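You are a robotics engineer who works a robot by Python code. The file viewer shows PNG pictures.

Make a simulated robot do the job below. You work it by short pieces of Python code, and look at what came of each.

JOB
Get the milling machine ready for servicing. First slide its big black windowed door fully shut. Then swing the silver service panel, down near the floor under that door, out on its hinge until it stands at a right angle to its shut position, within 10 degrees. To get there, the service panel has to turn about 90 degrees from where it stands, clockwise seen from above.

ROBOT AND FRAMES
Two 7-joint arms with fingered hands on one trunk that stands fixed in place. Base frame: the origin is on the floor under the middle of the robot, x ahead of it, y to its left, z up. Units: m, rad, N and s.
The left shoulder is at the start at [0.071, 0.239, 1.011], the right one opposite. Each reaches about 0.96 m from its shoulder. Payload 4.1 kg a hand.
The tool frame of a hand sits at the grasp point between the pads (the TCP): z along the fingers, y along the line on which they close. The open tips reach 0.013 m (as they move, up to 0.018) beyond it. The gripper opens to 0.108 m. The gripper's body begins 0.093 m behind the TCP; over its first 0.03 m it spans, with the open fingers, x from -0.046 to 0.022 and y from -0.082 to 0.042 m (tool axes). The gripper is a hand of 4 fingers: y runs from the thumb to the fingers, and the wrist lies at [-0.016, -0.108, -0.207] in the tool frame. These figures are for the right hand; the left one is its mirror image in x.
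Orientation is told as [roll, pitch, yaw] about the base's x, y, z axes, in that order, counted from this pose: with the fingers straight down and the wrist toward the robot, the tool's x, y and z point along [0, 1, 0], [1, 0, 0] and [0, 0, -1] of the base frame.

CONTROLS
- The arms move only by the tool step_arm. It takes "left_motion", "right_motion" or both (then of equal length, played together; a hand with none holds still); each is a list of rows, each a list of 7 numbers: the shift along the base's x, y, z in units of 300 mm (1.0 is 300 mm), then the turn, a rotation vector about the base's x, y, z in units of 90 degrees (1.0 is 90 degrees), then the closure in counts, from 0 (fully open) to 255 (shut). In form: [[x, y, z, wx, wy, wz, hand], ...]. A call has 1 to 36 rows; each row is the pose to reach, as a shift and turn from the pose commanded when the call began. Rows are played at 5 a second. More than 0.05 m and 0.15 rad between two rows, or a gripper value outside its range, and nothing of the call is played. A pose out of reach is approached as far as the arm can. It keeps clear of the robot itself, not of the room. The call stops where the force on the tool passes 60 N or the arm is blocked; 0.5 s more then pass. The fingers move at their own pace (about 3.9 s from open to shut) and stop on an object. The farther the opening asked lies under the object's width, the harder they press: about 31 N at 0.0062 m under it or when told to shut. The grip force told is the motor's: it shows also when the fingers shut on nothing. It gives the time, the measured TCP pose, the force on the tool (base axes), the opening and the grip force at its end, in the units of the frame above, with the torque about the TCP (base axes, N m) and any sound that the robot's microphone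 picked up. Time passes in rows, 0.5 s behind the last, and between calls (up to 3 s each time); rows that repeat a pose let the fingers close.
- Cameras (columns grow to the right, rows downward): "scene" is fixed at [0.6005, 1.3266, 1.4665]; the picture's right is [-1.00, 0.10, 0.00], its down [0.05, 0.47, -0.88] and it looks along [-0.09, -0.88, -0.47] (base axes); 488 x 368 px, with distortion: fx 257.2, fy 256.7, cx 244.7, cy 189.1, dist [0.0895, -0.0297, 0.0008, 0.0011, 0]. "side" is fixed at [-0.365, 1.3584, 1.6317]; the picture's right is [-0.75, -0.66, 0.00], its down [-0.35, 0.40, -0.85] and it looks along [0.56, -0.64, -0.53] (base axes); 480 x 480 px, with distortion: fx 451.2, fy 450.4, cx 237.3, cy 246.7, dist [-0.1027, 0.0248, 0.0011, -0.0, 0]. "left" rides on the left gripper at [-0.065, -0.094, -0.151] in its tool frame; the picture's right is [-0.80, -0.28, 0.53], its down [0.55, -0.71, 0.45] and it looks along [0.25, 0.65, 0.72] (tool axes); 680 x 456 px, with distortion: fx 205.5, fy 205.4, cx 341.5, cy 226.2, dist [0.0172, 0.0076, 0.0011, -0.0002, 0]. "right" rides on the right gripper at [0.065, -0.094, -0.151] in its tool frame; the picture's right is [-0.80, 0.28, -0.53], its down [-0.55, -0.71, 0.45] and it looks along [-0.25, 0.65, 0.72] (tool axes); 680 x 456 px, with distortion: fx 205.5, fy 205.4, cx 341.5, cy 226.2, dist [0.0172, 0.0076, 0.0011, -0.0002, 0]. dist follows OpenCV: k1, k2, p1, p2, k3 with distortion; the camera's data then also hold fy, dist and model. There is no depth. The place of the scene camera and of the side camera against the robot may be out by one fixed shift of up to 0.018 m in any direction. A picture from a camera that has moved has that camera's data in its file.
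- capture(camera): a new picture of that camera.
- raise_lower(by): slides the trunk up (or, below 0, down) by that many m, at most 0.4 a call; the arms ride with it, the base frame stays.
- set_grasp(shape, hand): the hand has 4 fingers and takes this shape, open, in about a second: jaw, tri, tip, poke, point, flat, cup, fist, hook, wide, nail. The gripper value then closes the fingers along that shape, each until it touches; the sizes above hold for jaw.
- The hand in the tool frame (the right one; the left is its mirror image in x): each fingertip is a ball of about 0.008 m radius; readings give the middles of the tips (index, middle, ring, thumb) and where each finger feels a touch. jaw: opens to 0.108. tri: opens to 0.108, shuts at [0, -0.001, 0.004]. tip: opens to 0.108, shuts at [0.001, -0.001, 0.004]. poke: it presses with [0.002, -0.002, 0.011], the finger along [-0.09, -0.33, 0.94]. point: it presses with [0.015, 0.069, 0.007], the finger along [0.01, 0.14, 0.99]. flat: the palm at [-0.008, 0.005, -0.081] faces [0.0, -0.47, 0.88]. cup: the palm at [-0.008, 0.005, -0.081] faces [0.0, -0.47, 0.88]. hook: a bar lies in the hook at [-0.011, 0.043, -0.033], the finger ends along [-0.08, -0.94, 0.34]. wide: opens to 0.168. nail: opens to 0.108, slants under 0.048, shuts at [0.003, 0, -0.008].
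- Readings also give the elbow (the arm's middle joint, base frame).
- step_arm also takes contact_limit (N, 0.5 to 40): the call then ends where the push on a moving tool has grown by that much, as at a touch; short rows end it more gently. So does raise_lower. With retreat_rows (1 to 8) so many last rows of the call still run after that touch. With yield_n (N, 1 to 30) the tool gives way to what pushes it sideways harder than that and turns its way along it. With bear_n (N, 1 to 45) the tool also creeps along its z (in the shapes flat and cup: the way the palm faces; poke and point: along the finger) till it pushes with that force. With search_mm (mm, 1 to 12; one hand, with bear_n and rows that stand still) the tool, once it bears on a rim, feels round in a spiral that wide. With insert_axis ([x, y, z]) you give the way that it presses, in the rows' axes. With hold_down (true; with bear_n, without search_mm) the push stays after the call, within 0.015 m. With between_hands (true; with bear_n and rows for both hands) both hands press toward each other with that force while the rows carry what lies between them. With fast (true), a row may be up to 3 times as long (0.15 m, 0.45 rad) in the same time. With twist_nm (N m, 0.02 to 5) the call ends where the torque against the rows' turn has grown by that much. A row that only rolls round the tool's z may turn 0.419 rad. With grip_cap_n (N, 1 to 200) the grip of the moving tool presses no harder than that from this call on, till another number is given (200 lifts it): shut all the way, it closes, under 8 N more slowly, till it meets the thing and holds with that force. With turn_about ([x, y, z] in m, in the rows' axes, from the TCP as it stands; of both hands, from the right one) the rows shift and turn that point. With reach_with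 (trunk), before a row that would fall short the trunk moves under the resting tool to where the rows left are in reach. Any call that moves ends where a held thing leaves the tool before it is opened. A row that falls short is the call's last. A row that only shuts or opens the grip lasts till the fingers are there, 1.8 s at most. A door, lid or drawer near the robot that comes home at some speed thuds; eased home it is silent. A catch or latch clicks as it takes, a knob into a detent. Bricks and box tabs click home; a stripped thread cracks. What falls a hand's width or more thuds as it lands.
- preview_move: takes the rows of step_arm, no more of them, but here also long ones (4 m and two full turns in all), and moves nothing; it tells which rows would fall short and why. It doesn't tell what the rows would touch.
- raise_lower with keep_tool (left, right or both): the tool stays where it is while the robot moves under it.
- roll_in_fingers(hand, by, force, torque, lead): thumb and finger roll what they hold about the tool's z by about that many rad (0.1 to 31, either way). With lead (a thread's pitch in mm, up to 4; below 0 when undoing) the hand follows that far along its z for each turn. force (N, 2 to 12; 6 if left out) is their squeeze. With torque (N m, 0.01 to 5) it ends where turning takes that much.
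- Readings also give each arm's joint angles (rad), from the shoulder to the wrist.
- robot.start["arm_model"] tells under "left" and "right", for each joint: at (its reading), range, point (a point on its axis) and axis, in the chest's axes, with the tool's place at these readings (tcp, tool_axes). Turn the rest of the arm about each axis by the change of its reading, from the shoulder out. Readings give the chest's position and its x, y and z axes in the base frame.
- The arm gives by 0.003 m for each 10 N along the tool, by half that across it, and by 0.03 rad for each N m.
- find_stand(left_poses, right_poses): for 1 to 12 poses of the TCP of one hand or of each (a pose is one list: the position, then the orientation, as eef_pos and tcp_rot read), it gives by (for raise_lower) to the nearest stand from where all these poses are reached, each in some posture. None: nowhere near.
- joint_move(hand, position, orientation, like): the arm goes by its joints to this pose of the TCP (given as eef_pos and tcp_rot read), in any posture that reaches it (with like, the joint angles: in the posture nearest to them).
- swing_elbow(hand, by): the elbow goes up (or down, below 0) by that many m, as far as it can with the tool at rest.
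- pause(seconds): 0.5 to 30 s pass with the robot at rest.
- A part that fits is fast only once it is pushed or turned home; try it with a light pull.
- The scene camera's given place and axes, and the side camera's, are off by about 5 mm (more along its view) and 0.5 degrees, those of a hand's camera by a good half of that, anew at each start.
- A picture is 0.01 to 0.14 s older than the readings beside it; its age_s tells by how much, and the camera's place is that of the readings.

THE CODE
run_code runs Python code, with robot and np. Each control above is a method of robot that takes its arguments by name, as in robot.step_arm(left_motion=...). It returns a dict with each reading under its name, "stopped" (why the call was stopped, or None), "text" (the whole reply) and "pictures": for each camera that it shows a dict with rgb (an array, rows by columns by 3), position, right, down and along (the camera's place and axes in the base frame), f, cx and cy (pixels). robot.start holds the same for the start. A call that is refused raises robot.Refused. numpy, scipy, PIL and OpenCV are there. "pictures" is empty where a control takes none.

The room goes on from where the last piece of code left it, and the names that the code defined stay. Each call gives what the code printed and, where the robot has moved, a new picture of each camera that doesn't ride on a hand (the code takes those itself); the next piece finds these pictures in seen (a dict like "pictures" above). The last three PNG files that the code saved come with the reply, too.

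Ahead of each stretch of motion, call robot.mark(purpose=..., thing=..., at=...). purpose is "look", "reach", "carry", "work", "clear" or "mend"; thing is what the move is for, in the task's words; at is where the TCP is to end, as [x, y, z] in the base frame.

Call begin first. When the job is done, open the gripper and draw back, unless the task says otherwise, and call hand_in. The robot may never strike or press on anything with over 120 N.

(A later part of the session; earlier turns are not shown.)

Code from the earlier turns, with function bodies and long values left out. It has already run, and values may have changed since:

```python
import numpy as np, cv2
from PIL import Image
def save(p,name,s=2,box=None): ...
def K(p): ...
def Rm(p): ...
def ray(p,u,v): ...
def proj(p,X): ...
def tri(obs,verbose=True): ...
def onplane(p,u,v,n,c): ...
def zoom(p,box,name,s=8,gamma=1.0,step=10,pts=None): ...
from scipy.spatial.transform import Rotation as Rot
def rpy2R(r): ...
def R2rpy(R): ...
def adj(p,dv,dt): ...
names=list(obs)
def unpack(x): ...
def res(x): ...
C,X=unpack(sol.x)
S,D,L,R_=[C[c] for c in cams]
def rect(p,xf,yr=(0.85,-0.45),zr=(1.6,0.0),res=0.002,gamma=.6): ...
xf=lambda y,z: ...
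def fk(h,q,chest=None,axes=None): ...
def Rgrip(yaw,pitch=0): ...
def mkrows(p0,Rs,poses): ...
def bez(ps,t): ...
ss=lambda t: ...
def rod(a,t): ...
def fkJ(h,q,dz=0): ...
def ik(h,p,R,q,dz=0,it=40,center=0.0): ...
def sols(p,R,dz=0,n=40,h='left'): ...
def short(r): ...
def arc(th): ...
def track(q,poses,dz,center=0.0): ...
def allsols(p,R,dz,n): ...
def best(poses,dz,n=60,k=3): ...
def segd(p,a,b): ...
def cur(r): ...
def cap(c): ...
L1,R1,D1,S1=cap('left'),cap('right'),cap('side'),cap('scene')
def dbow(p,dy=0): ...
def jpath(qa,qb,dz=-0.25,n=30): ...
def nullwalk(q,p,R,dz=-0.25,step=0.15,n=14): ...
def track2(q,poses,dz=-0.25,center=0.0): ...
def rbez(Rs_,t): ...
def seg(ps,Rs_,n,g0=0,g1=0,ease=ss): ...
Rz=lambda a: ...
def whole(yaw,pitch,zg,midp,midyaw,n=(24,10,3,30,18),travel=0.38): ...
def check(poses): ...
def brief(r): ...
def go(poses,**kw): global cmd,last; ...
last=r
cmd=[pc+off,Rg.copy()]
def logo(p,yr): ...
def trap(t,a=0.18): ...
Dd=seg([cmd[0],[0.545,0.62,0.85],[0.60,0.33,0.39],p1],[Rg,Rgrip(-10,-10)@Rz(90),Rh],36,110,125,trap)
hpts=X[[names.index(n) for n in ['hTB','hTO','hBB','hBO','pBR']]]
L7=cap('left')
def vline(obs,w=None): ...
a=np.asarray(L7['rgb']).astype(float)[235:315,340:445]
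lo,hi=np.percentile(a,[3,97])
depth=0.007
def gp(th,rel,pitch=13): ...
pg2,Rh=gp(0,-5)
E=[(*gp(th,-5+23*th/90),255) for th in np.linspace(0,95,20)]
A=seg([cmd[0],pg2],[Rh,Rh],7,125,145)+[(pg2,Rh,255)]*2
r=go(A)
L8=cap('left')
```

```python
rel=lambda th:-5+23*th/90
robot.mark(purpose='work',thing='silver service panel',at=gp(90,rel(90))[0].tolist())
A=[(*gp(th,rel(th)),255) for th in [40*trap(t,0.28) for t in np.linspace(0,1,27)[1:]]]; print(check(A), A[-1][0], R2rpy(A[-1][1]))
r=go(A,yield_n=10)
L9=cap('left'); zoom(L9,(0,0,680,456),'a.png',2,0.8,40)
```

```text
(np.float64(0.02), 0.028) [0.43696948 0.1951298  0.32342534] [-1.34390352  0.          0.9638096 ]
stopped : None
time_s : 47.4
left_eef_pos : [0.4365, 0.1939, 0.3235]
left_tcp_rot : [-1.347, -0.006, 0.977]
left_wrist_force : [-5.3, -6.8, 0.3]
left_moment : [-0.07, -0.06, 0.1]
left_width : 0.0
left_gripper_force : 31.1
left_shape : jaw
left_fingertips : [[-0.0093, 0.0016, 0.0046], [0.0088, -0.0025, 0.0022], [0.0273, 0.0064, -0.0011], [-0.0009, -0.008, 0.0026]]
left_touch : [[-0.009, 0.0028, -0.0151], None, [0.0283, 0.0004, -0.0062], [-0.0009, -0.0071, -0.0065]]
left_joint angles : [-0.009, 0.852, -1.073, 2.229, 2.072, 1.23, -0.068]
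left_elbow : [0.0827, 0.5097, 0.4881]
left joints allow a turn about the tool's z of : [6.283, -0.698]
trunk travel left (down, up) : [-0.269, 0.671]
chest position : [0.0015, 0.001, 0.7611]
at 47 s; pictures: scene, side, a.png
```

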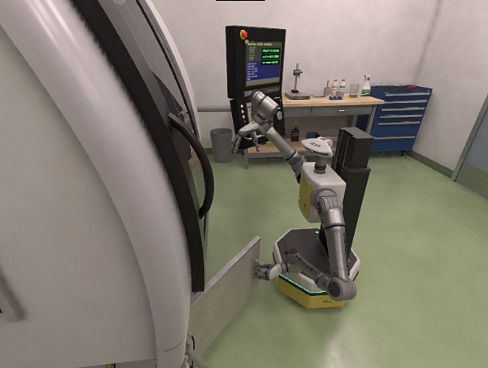

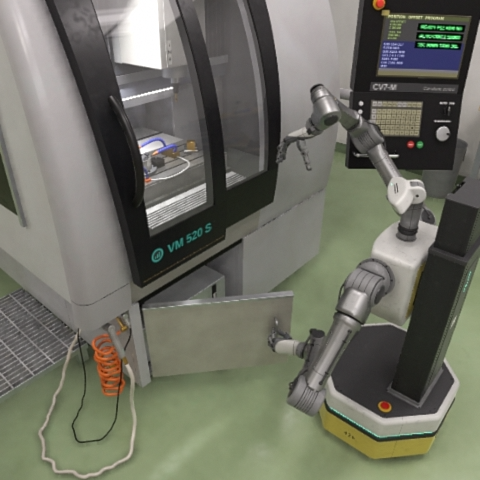

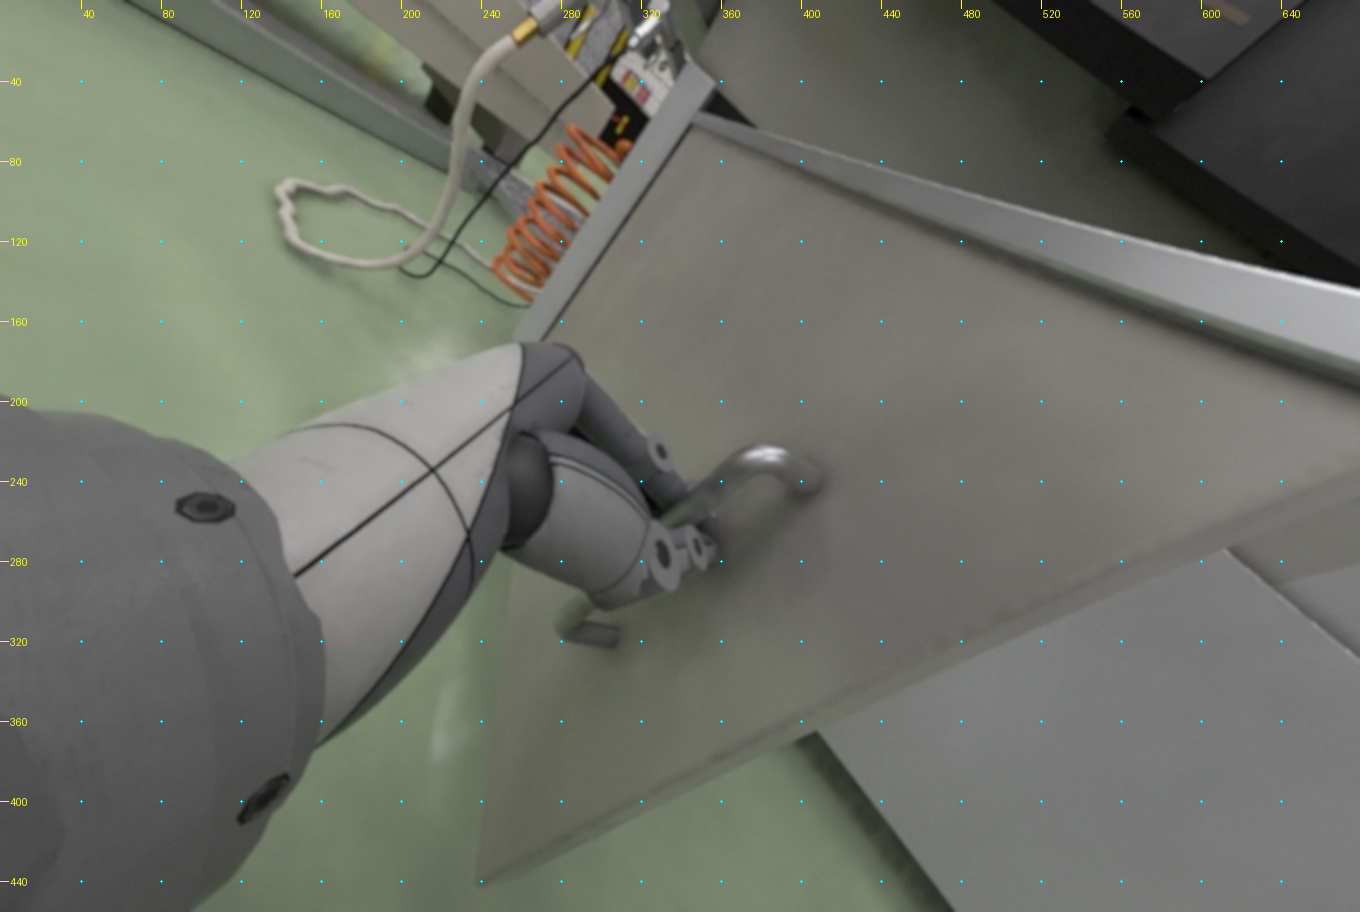

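```python
def getcmd(g):
    r=robot.preview_move(left_motion=[[0,0,0,0,0,0,g]]); ft=np.array(r['left fingertips at the last pose, as now bent (base frame)'])
    pc,Rc=cur(last); off=(ft-(pc+np.array(last['left_fingertips'])@Rc.T)).mean(0); print('off',off.round(4)); return [pc+off,Rc]
cmd=getcmd(255); print(cmd[0])
H=np.array([0.795,0.58,0])
d0=cmd[0]-gp(40,rel(40))[0]; print(d0)
A=[]
for t in np.linspace(0,1,33)[1:]:
    s=trap(t,0.25); th=40+50*s; p,R=gp(th,rel(th)+0.7*(1-s)); A.append((p+d0*max(0,1-4*s),R,255))
print(check(A),A[-1][0])
Q,M,PT,Er=track2(last['left_joint angles'],A); print(M.min(0).round(2),Er.max())
def dpanel(p,th):
    u=Rot.from_euler('z',-th,degrees=True).apply([0,-1,0]); v=p-H; a=np.clip(v@u,0,0.605); z=np.clip(v[2],0.09,0.5); return np.linalg.norm(v-a*u-[0,0,z])
for i in range(3,32,4):
    th=40+50*trap((i+1)/32,0.25)
    print(round(th),PT[i,3].round(2),PT[i,5].round(2),round(min(dpanel(PT[i,k]+(PT[i,k+1]-PT[i,k])*s,th) for k in range(1,6) for s in np.linspace(0,1,8)),3),Q[i].round(2))
r=robot.preview_move(left_motion=mkrows(cmd[0],cmd[1],A+[(A[-1][0]-0.07*A[-1][1][:,2],A[-1][1],100)])); print(short(r))
```

```text
off [0.0013 0.0012 0.0005]
[0.43784106 0.19506233 0.32402766]
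[0.00204136 0.00314646 0.00060232]
(np.float64(0.019), 0.028) [0.26830768 0.60601323 0.32342534]
[0.9  1.11 1.2  0.25 0.78 0.53 1.33] 5.294996757872066e-10
42 [0.07 0.52 0.5 ] [0.19 0.24 0.35] 0.18 [-0.03  0.91 -1.08  2.24  2.06  1.2  -0.02]
48 [0.05 0.56 0.55] [0.16 0.3  0.35] 0.178 [-0.11  1.06 -1.11  2.26  1.94  1.12  0.14]
57 [0.03 0.59 0.61] [0.12 0.39 0.35] 0.175 [-0.2   1.24 -1.15  2.22  1.71  1.06  0.43]
65 [0.03 0.61 0.66] [0.1  0.48 0.35] 0.172 [-0.25  1.38 -1.19  2.09  1.45  1.06  0.76]
73 [0.03 0.61 0.69] [0.08 0.58 0.35] 0.169 [-0.25  1.45 -1.25  1.87  1.21  1.14  1.08]
82 [0.03 0.62 0.69] [0.09 0.67 0.35] 0.166 [-0.21  1.45 -1.3   1.56  1.    1.28  1.38]
88 [0.04 0.61 0.67] [0.1  0.74 0.35] 0.164 [-0.15  1.39 -1.35  1.25  0.88  1.42  1.6 ]
90 [0.05 0.61 0.65] [0.1  0.77 0.35] 0.163 [-0.12  1.35 -1.37  1.12  0.85  1.48  1.67]
every row is in reach
at 47 s; pictures: scene, side
```

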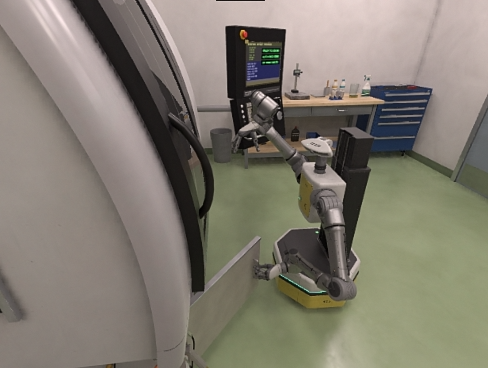

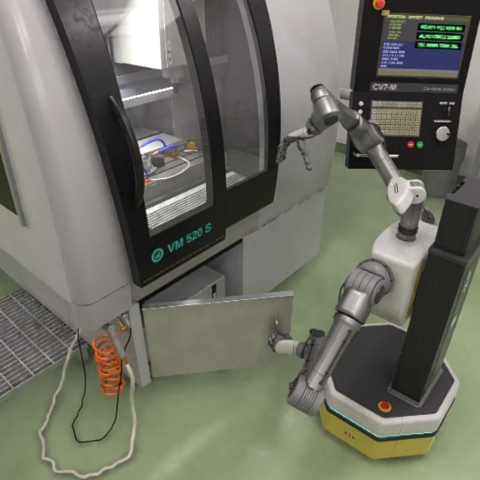

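```python
robot.mark(purpose='work',thing='silver service panel',at=A[-1][0].tolist())
r=go(A,yield_n=10)
L10=cap('left'); S10=cap('scene'); D10=cap('side'); R10=cap('right')
def outline(th):
    u=Rot.from_euler('z',-th,degrees=True).apply([0,-1,0]); return np.array([H+a*u+[0,0,z] for a in np.linspace(0,0.6,7) for z in (0.098,0.495)])
zoom(D10,(110,260,400,480),'a.png',4,0.8,20,pts=outline(90)); zoom(S10,(170,230,400,368),'b.png',5,0.8,20,pts=outline(90)); zoom(L10,(0,0,680,456),'c.png',2,0.8,40,pts=outline(90))
```

```text
stopped : None
time_s : 54.3
left_eef_pos : [0.2688, 0.6071, 0.3231]
left_tcp_rot : [-1.35, 0.005, 0.316]
left_wrist_force : [0.1, -0.8, 2.5]
left_moment : [-0.05, 0.05, -0.02]
left_width : 0.0
left_gripper_force : 31.1
left_shape : jaw
left_fingertips : [[-0.009, 0.0017, 0.0041], [0.0088, -0.0025, 0.0022], [0.0273, 0.0064, -0.0011], [-0.001, -0.0071, 0.0019]]
left_touch : [[-0.0084, 0.0038, -0.0159], None, [0.0278, 0.002, -0.0046], [-0.0008, -0.0056, -0.0053]]
left_joint angles : [-0.159, 1.358, -1.307, 1.127, 0.826, 1.468, 1.684]
left_elbow : [0.0425, 0.606, 0.6497]
left joints allow a turn about the tool's z of : [0.524, -1.222]
trunk travel left (down, up) : [-0.269, 0.671]
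chest position : [0.0012, 0.0023, 0.7616]
at 54 s; pictures: scene, side, a.png, b.png, c.png
```

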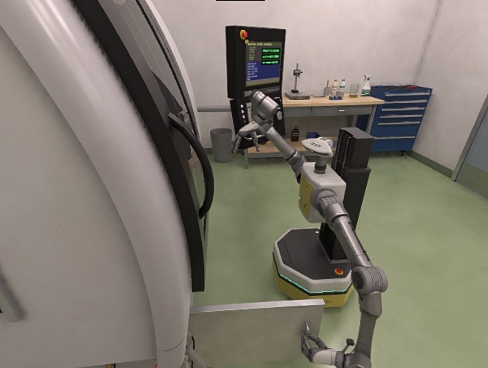

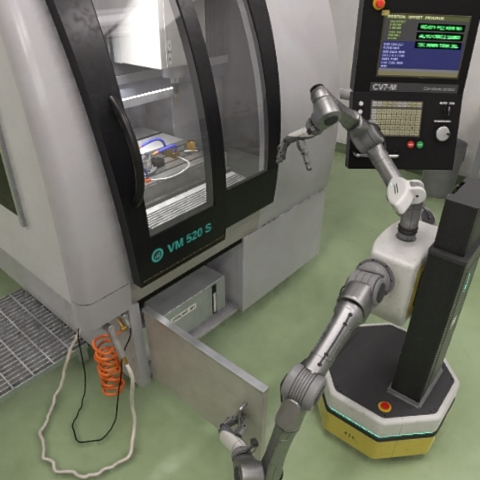

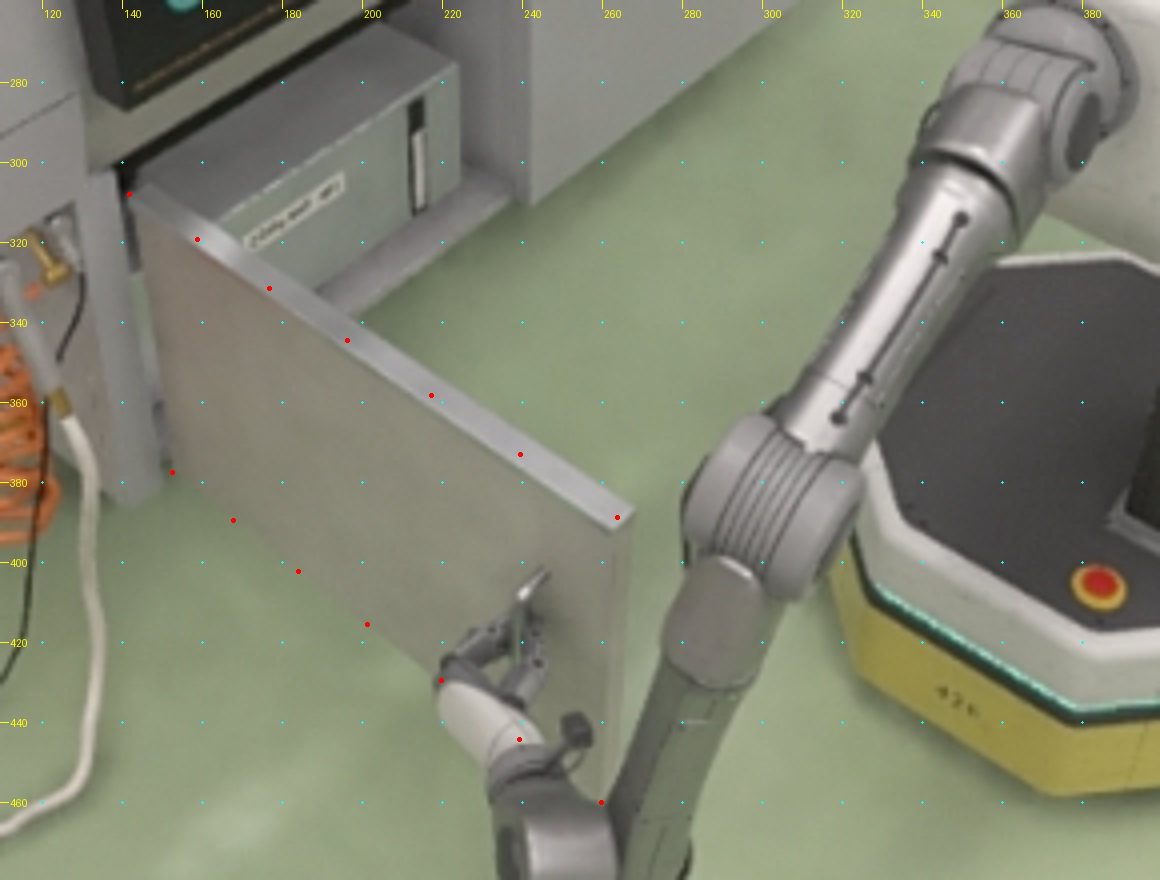

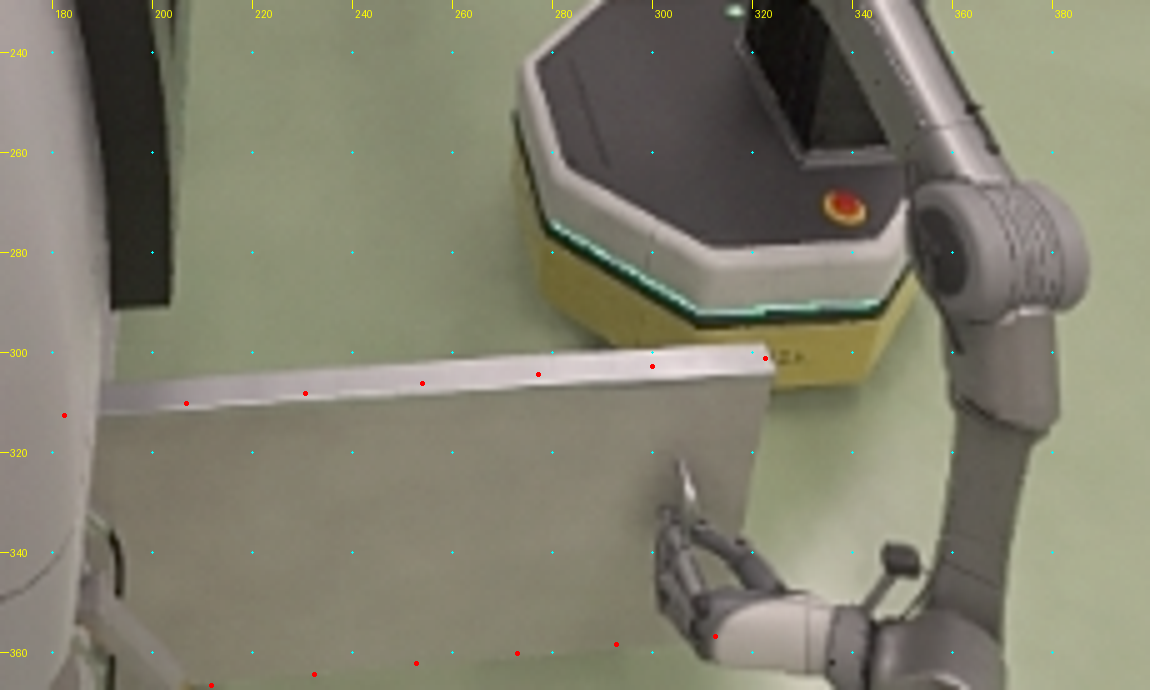

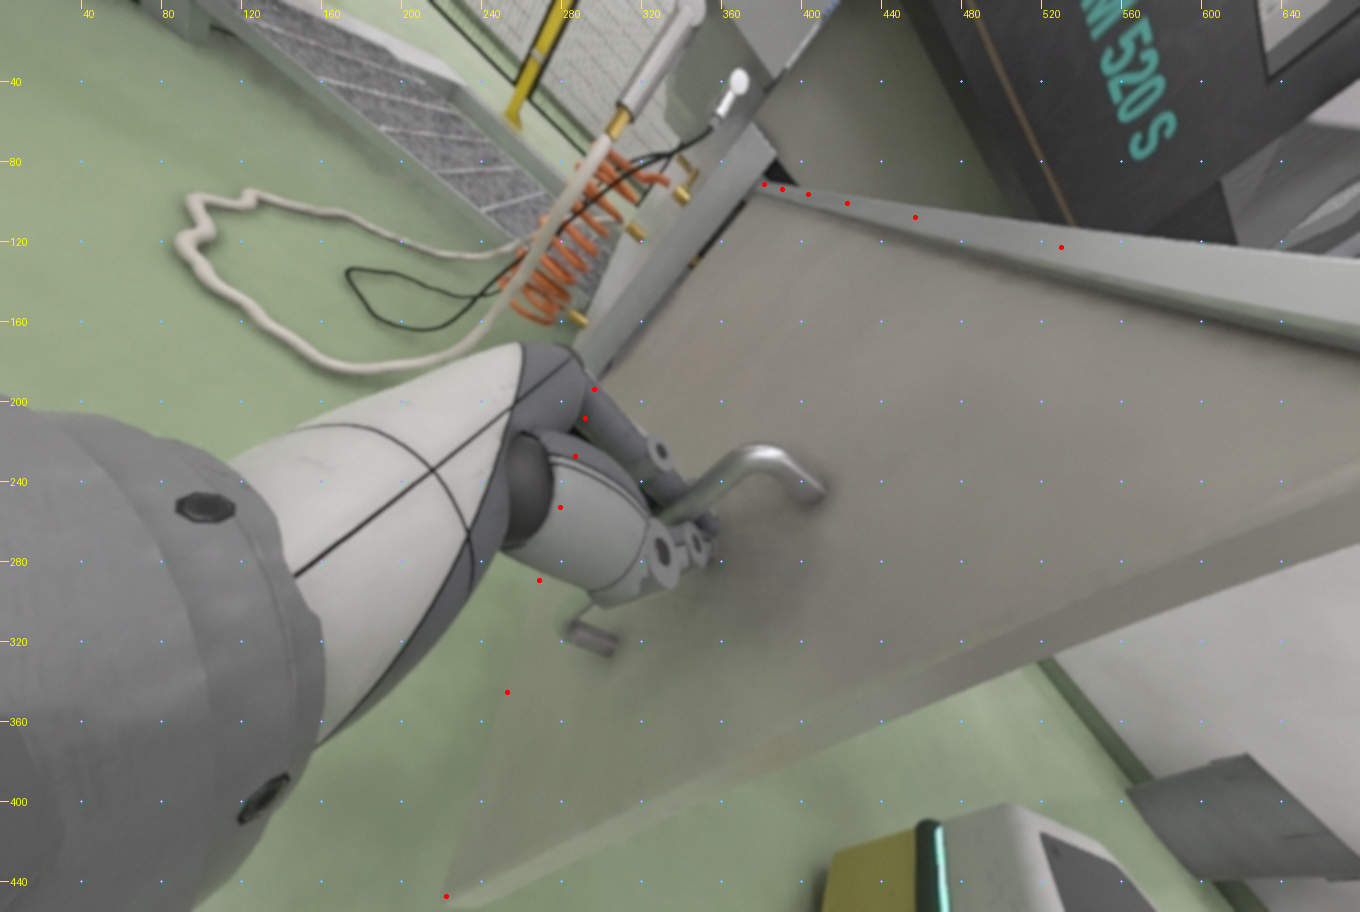

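```python
cmd=getcmd(255); pc0,Re=cmd[0].copy(),cmd[1].copy(); z=Re[:,2]
pa=pc0-0.003*z; pend_=pc0-0.115*z+[0,0,0.06]
A=[(pc0,Re,200),(pc0-0.001*z,Re,170),(pa,Re,170)]
B=seg([pa,pa-0.08*z,pend_],[Re,Re],12)
gs=[165,160,150,135,110,80,40,0,0,0,0,0]
A+=[(p,R,g) for (p,R,_),g in zip(B,gs)]
print(check(A)); r=robot.preview_move(left_motion=mkrows(cmd[0],cmd[1],A)); print(short(r)); assert 'every row' in short(r)
robot.mark(purpose='clear',thing='handle of the silver service panel',at=pend_.tolist())
r=go(A)
L11=cap('left'); S11=cap('scene'); D11=cap('side')
zoom(D11,(110,260,400,480),'a.png',4,0.8,20,pts=outline(90)); zoom(S11,(170,230,400,368),'b.png',5,0.8,20,pts=outline(90)); zoom(L11,(0,0,680,456),'c.png',2,0.8,40,pts=outline(90))
print('door logo y',logo(D11,(0.605,0.52)))
```

```text
off [-0.0008 -0.0012  0.0002]
(np.float64(0.017), 0.0)
every row is in reach
stopped : None
time_s : 59.8
left_eef_pos : [0.2325, 0.713, 0.4081]
left_tcp_rot : [-1.35, 0.004, 0.317]
left_wrist_force : [0.4, -0.1, 0.4]
left_moment : [0.03, 0.01, 0.02]
left_width : 0.1039
left_gripper_force : 0.0
left_shape : jaw
left_fingertips : [[-0.0086, 0.0605, 0.0036], [0.009, 0.0617, 0.0053], [0.0286, 0.0617, 0.0011], [0.0069, -0.0608, 0.0025]]
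left_joint angles : [-0.185, 1.36, -1.316, 0.724, 0.85, 1.768, 1.962]
left_elbow : [0.0323, 0.6033, 0.655]
left joints allow a turn about the tool's z of : [0.175, -1.222]
trunk travel left (down, up) : [-0.269, 0.671]
chest position : [0.0012, 0.0026, 0.7616]
door logo y 0.5601590357124557
at 60 s; pictures: scene, side, a.png, b.png, c.png
```

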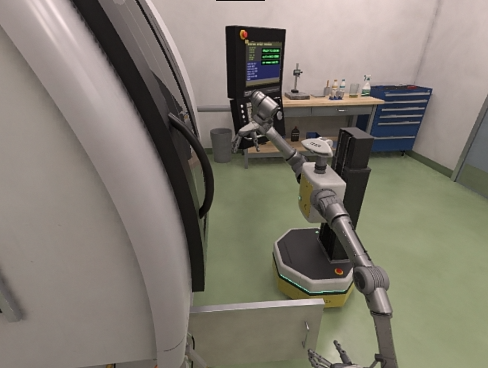

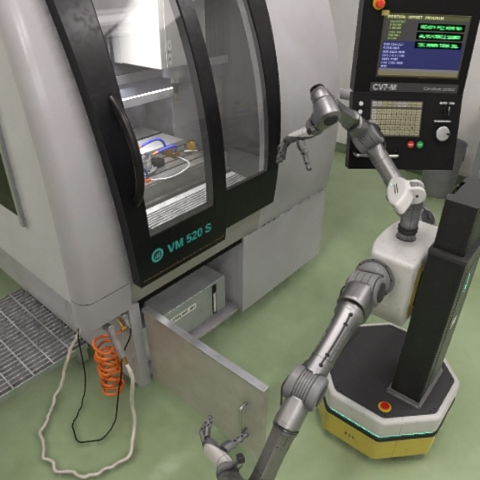

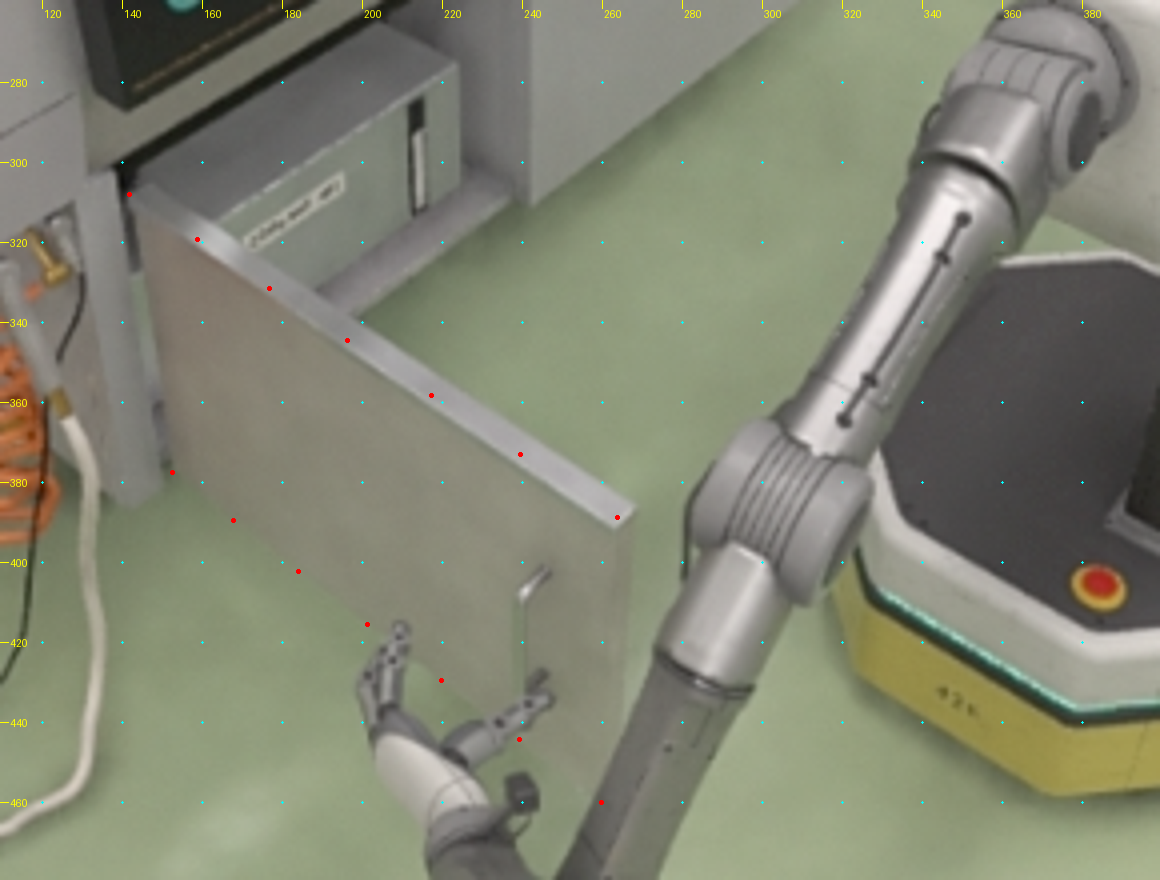

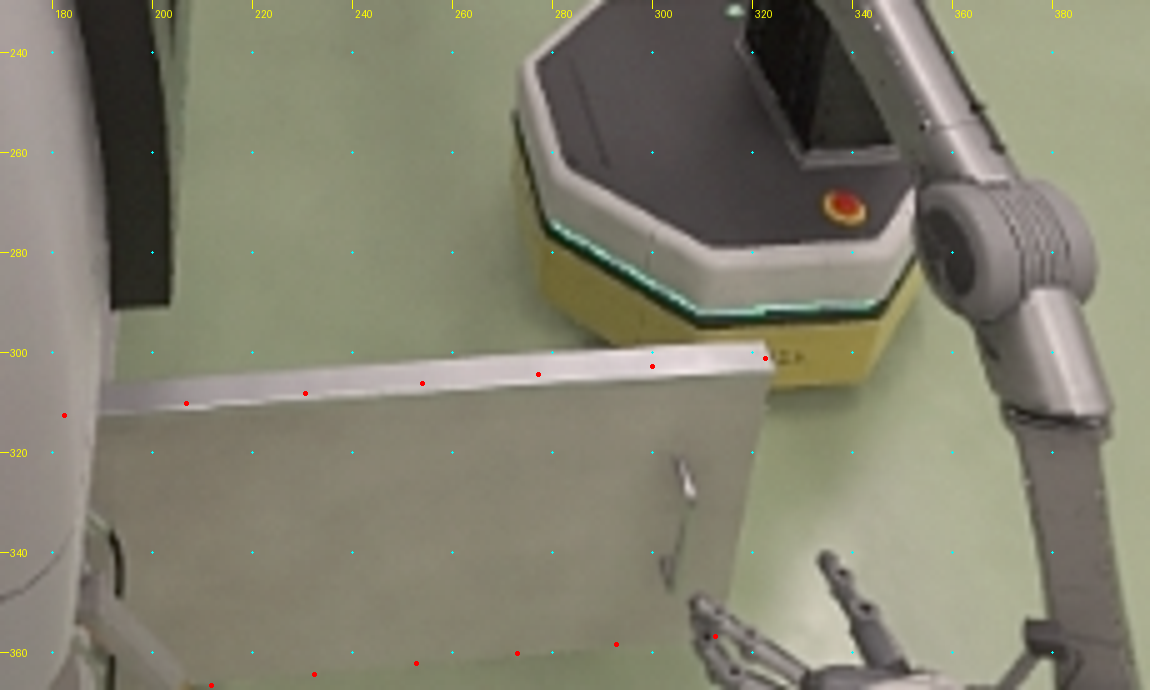

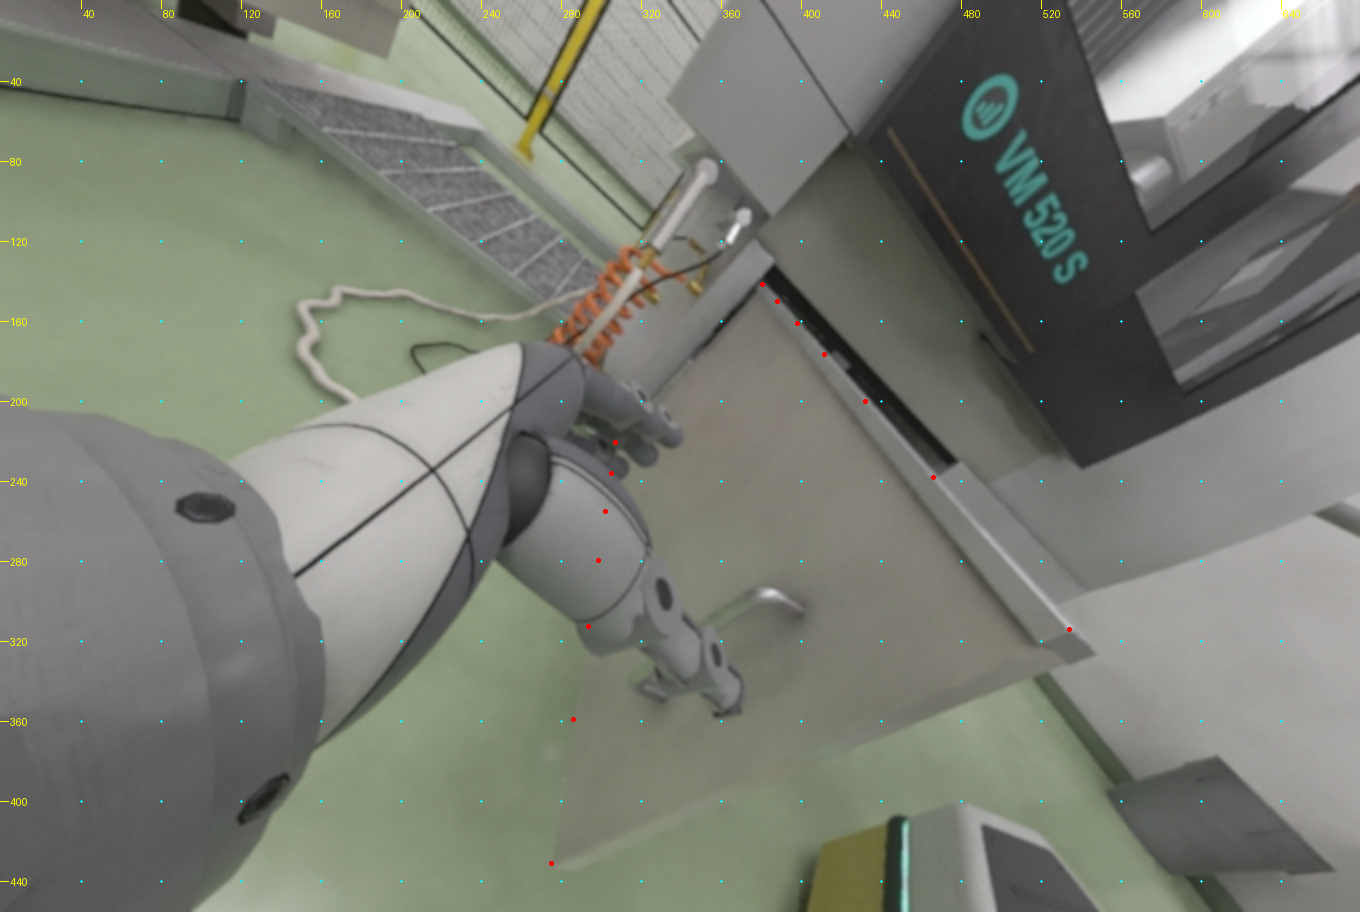

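```python
c1=tri([(D11,263.3,391.8),(S11,324.3,303.5)])
a=onplane(S11,192,312.7,[0,0,1],c1[2]); b=onplane(D11,142.5,308.8,[0,0,1],c1[2])
shut=np.array([0.7949,-0.0203])-np.array([0.7957,0.577])
for q in (a,b):
    v=(c1-q)[:2]; print('clockwise deg',-np.degrees(np.arctan2(shut[0]*v[1]-shut[1]*v[0],shut@v)))
pc,Rc=cur(last); print((pc+np.array(last['left_fingertips'])@Rc.T).round(3))
```

```text
[0.1905 0.5884 0.4914] [array([-0. ,  0.1]), array([-0. , -0.1])]
clockwise deg 90.56889007081028
clockwise deg 90.86724853171249
[[0.292 0.727 0.415]
 [0.292 0.729 0.398]
 [0.289 0.737 0.38 ]
 [0.175 0.693 0.401]]
at 60 s; pictures: none, as the robot has not moved
```

Request:
hand_in()

```text
Handed in.
```

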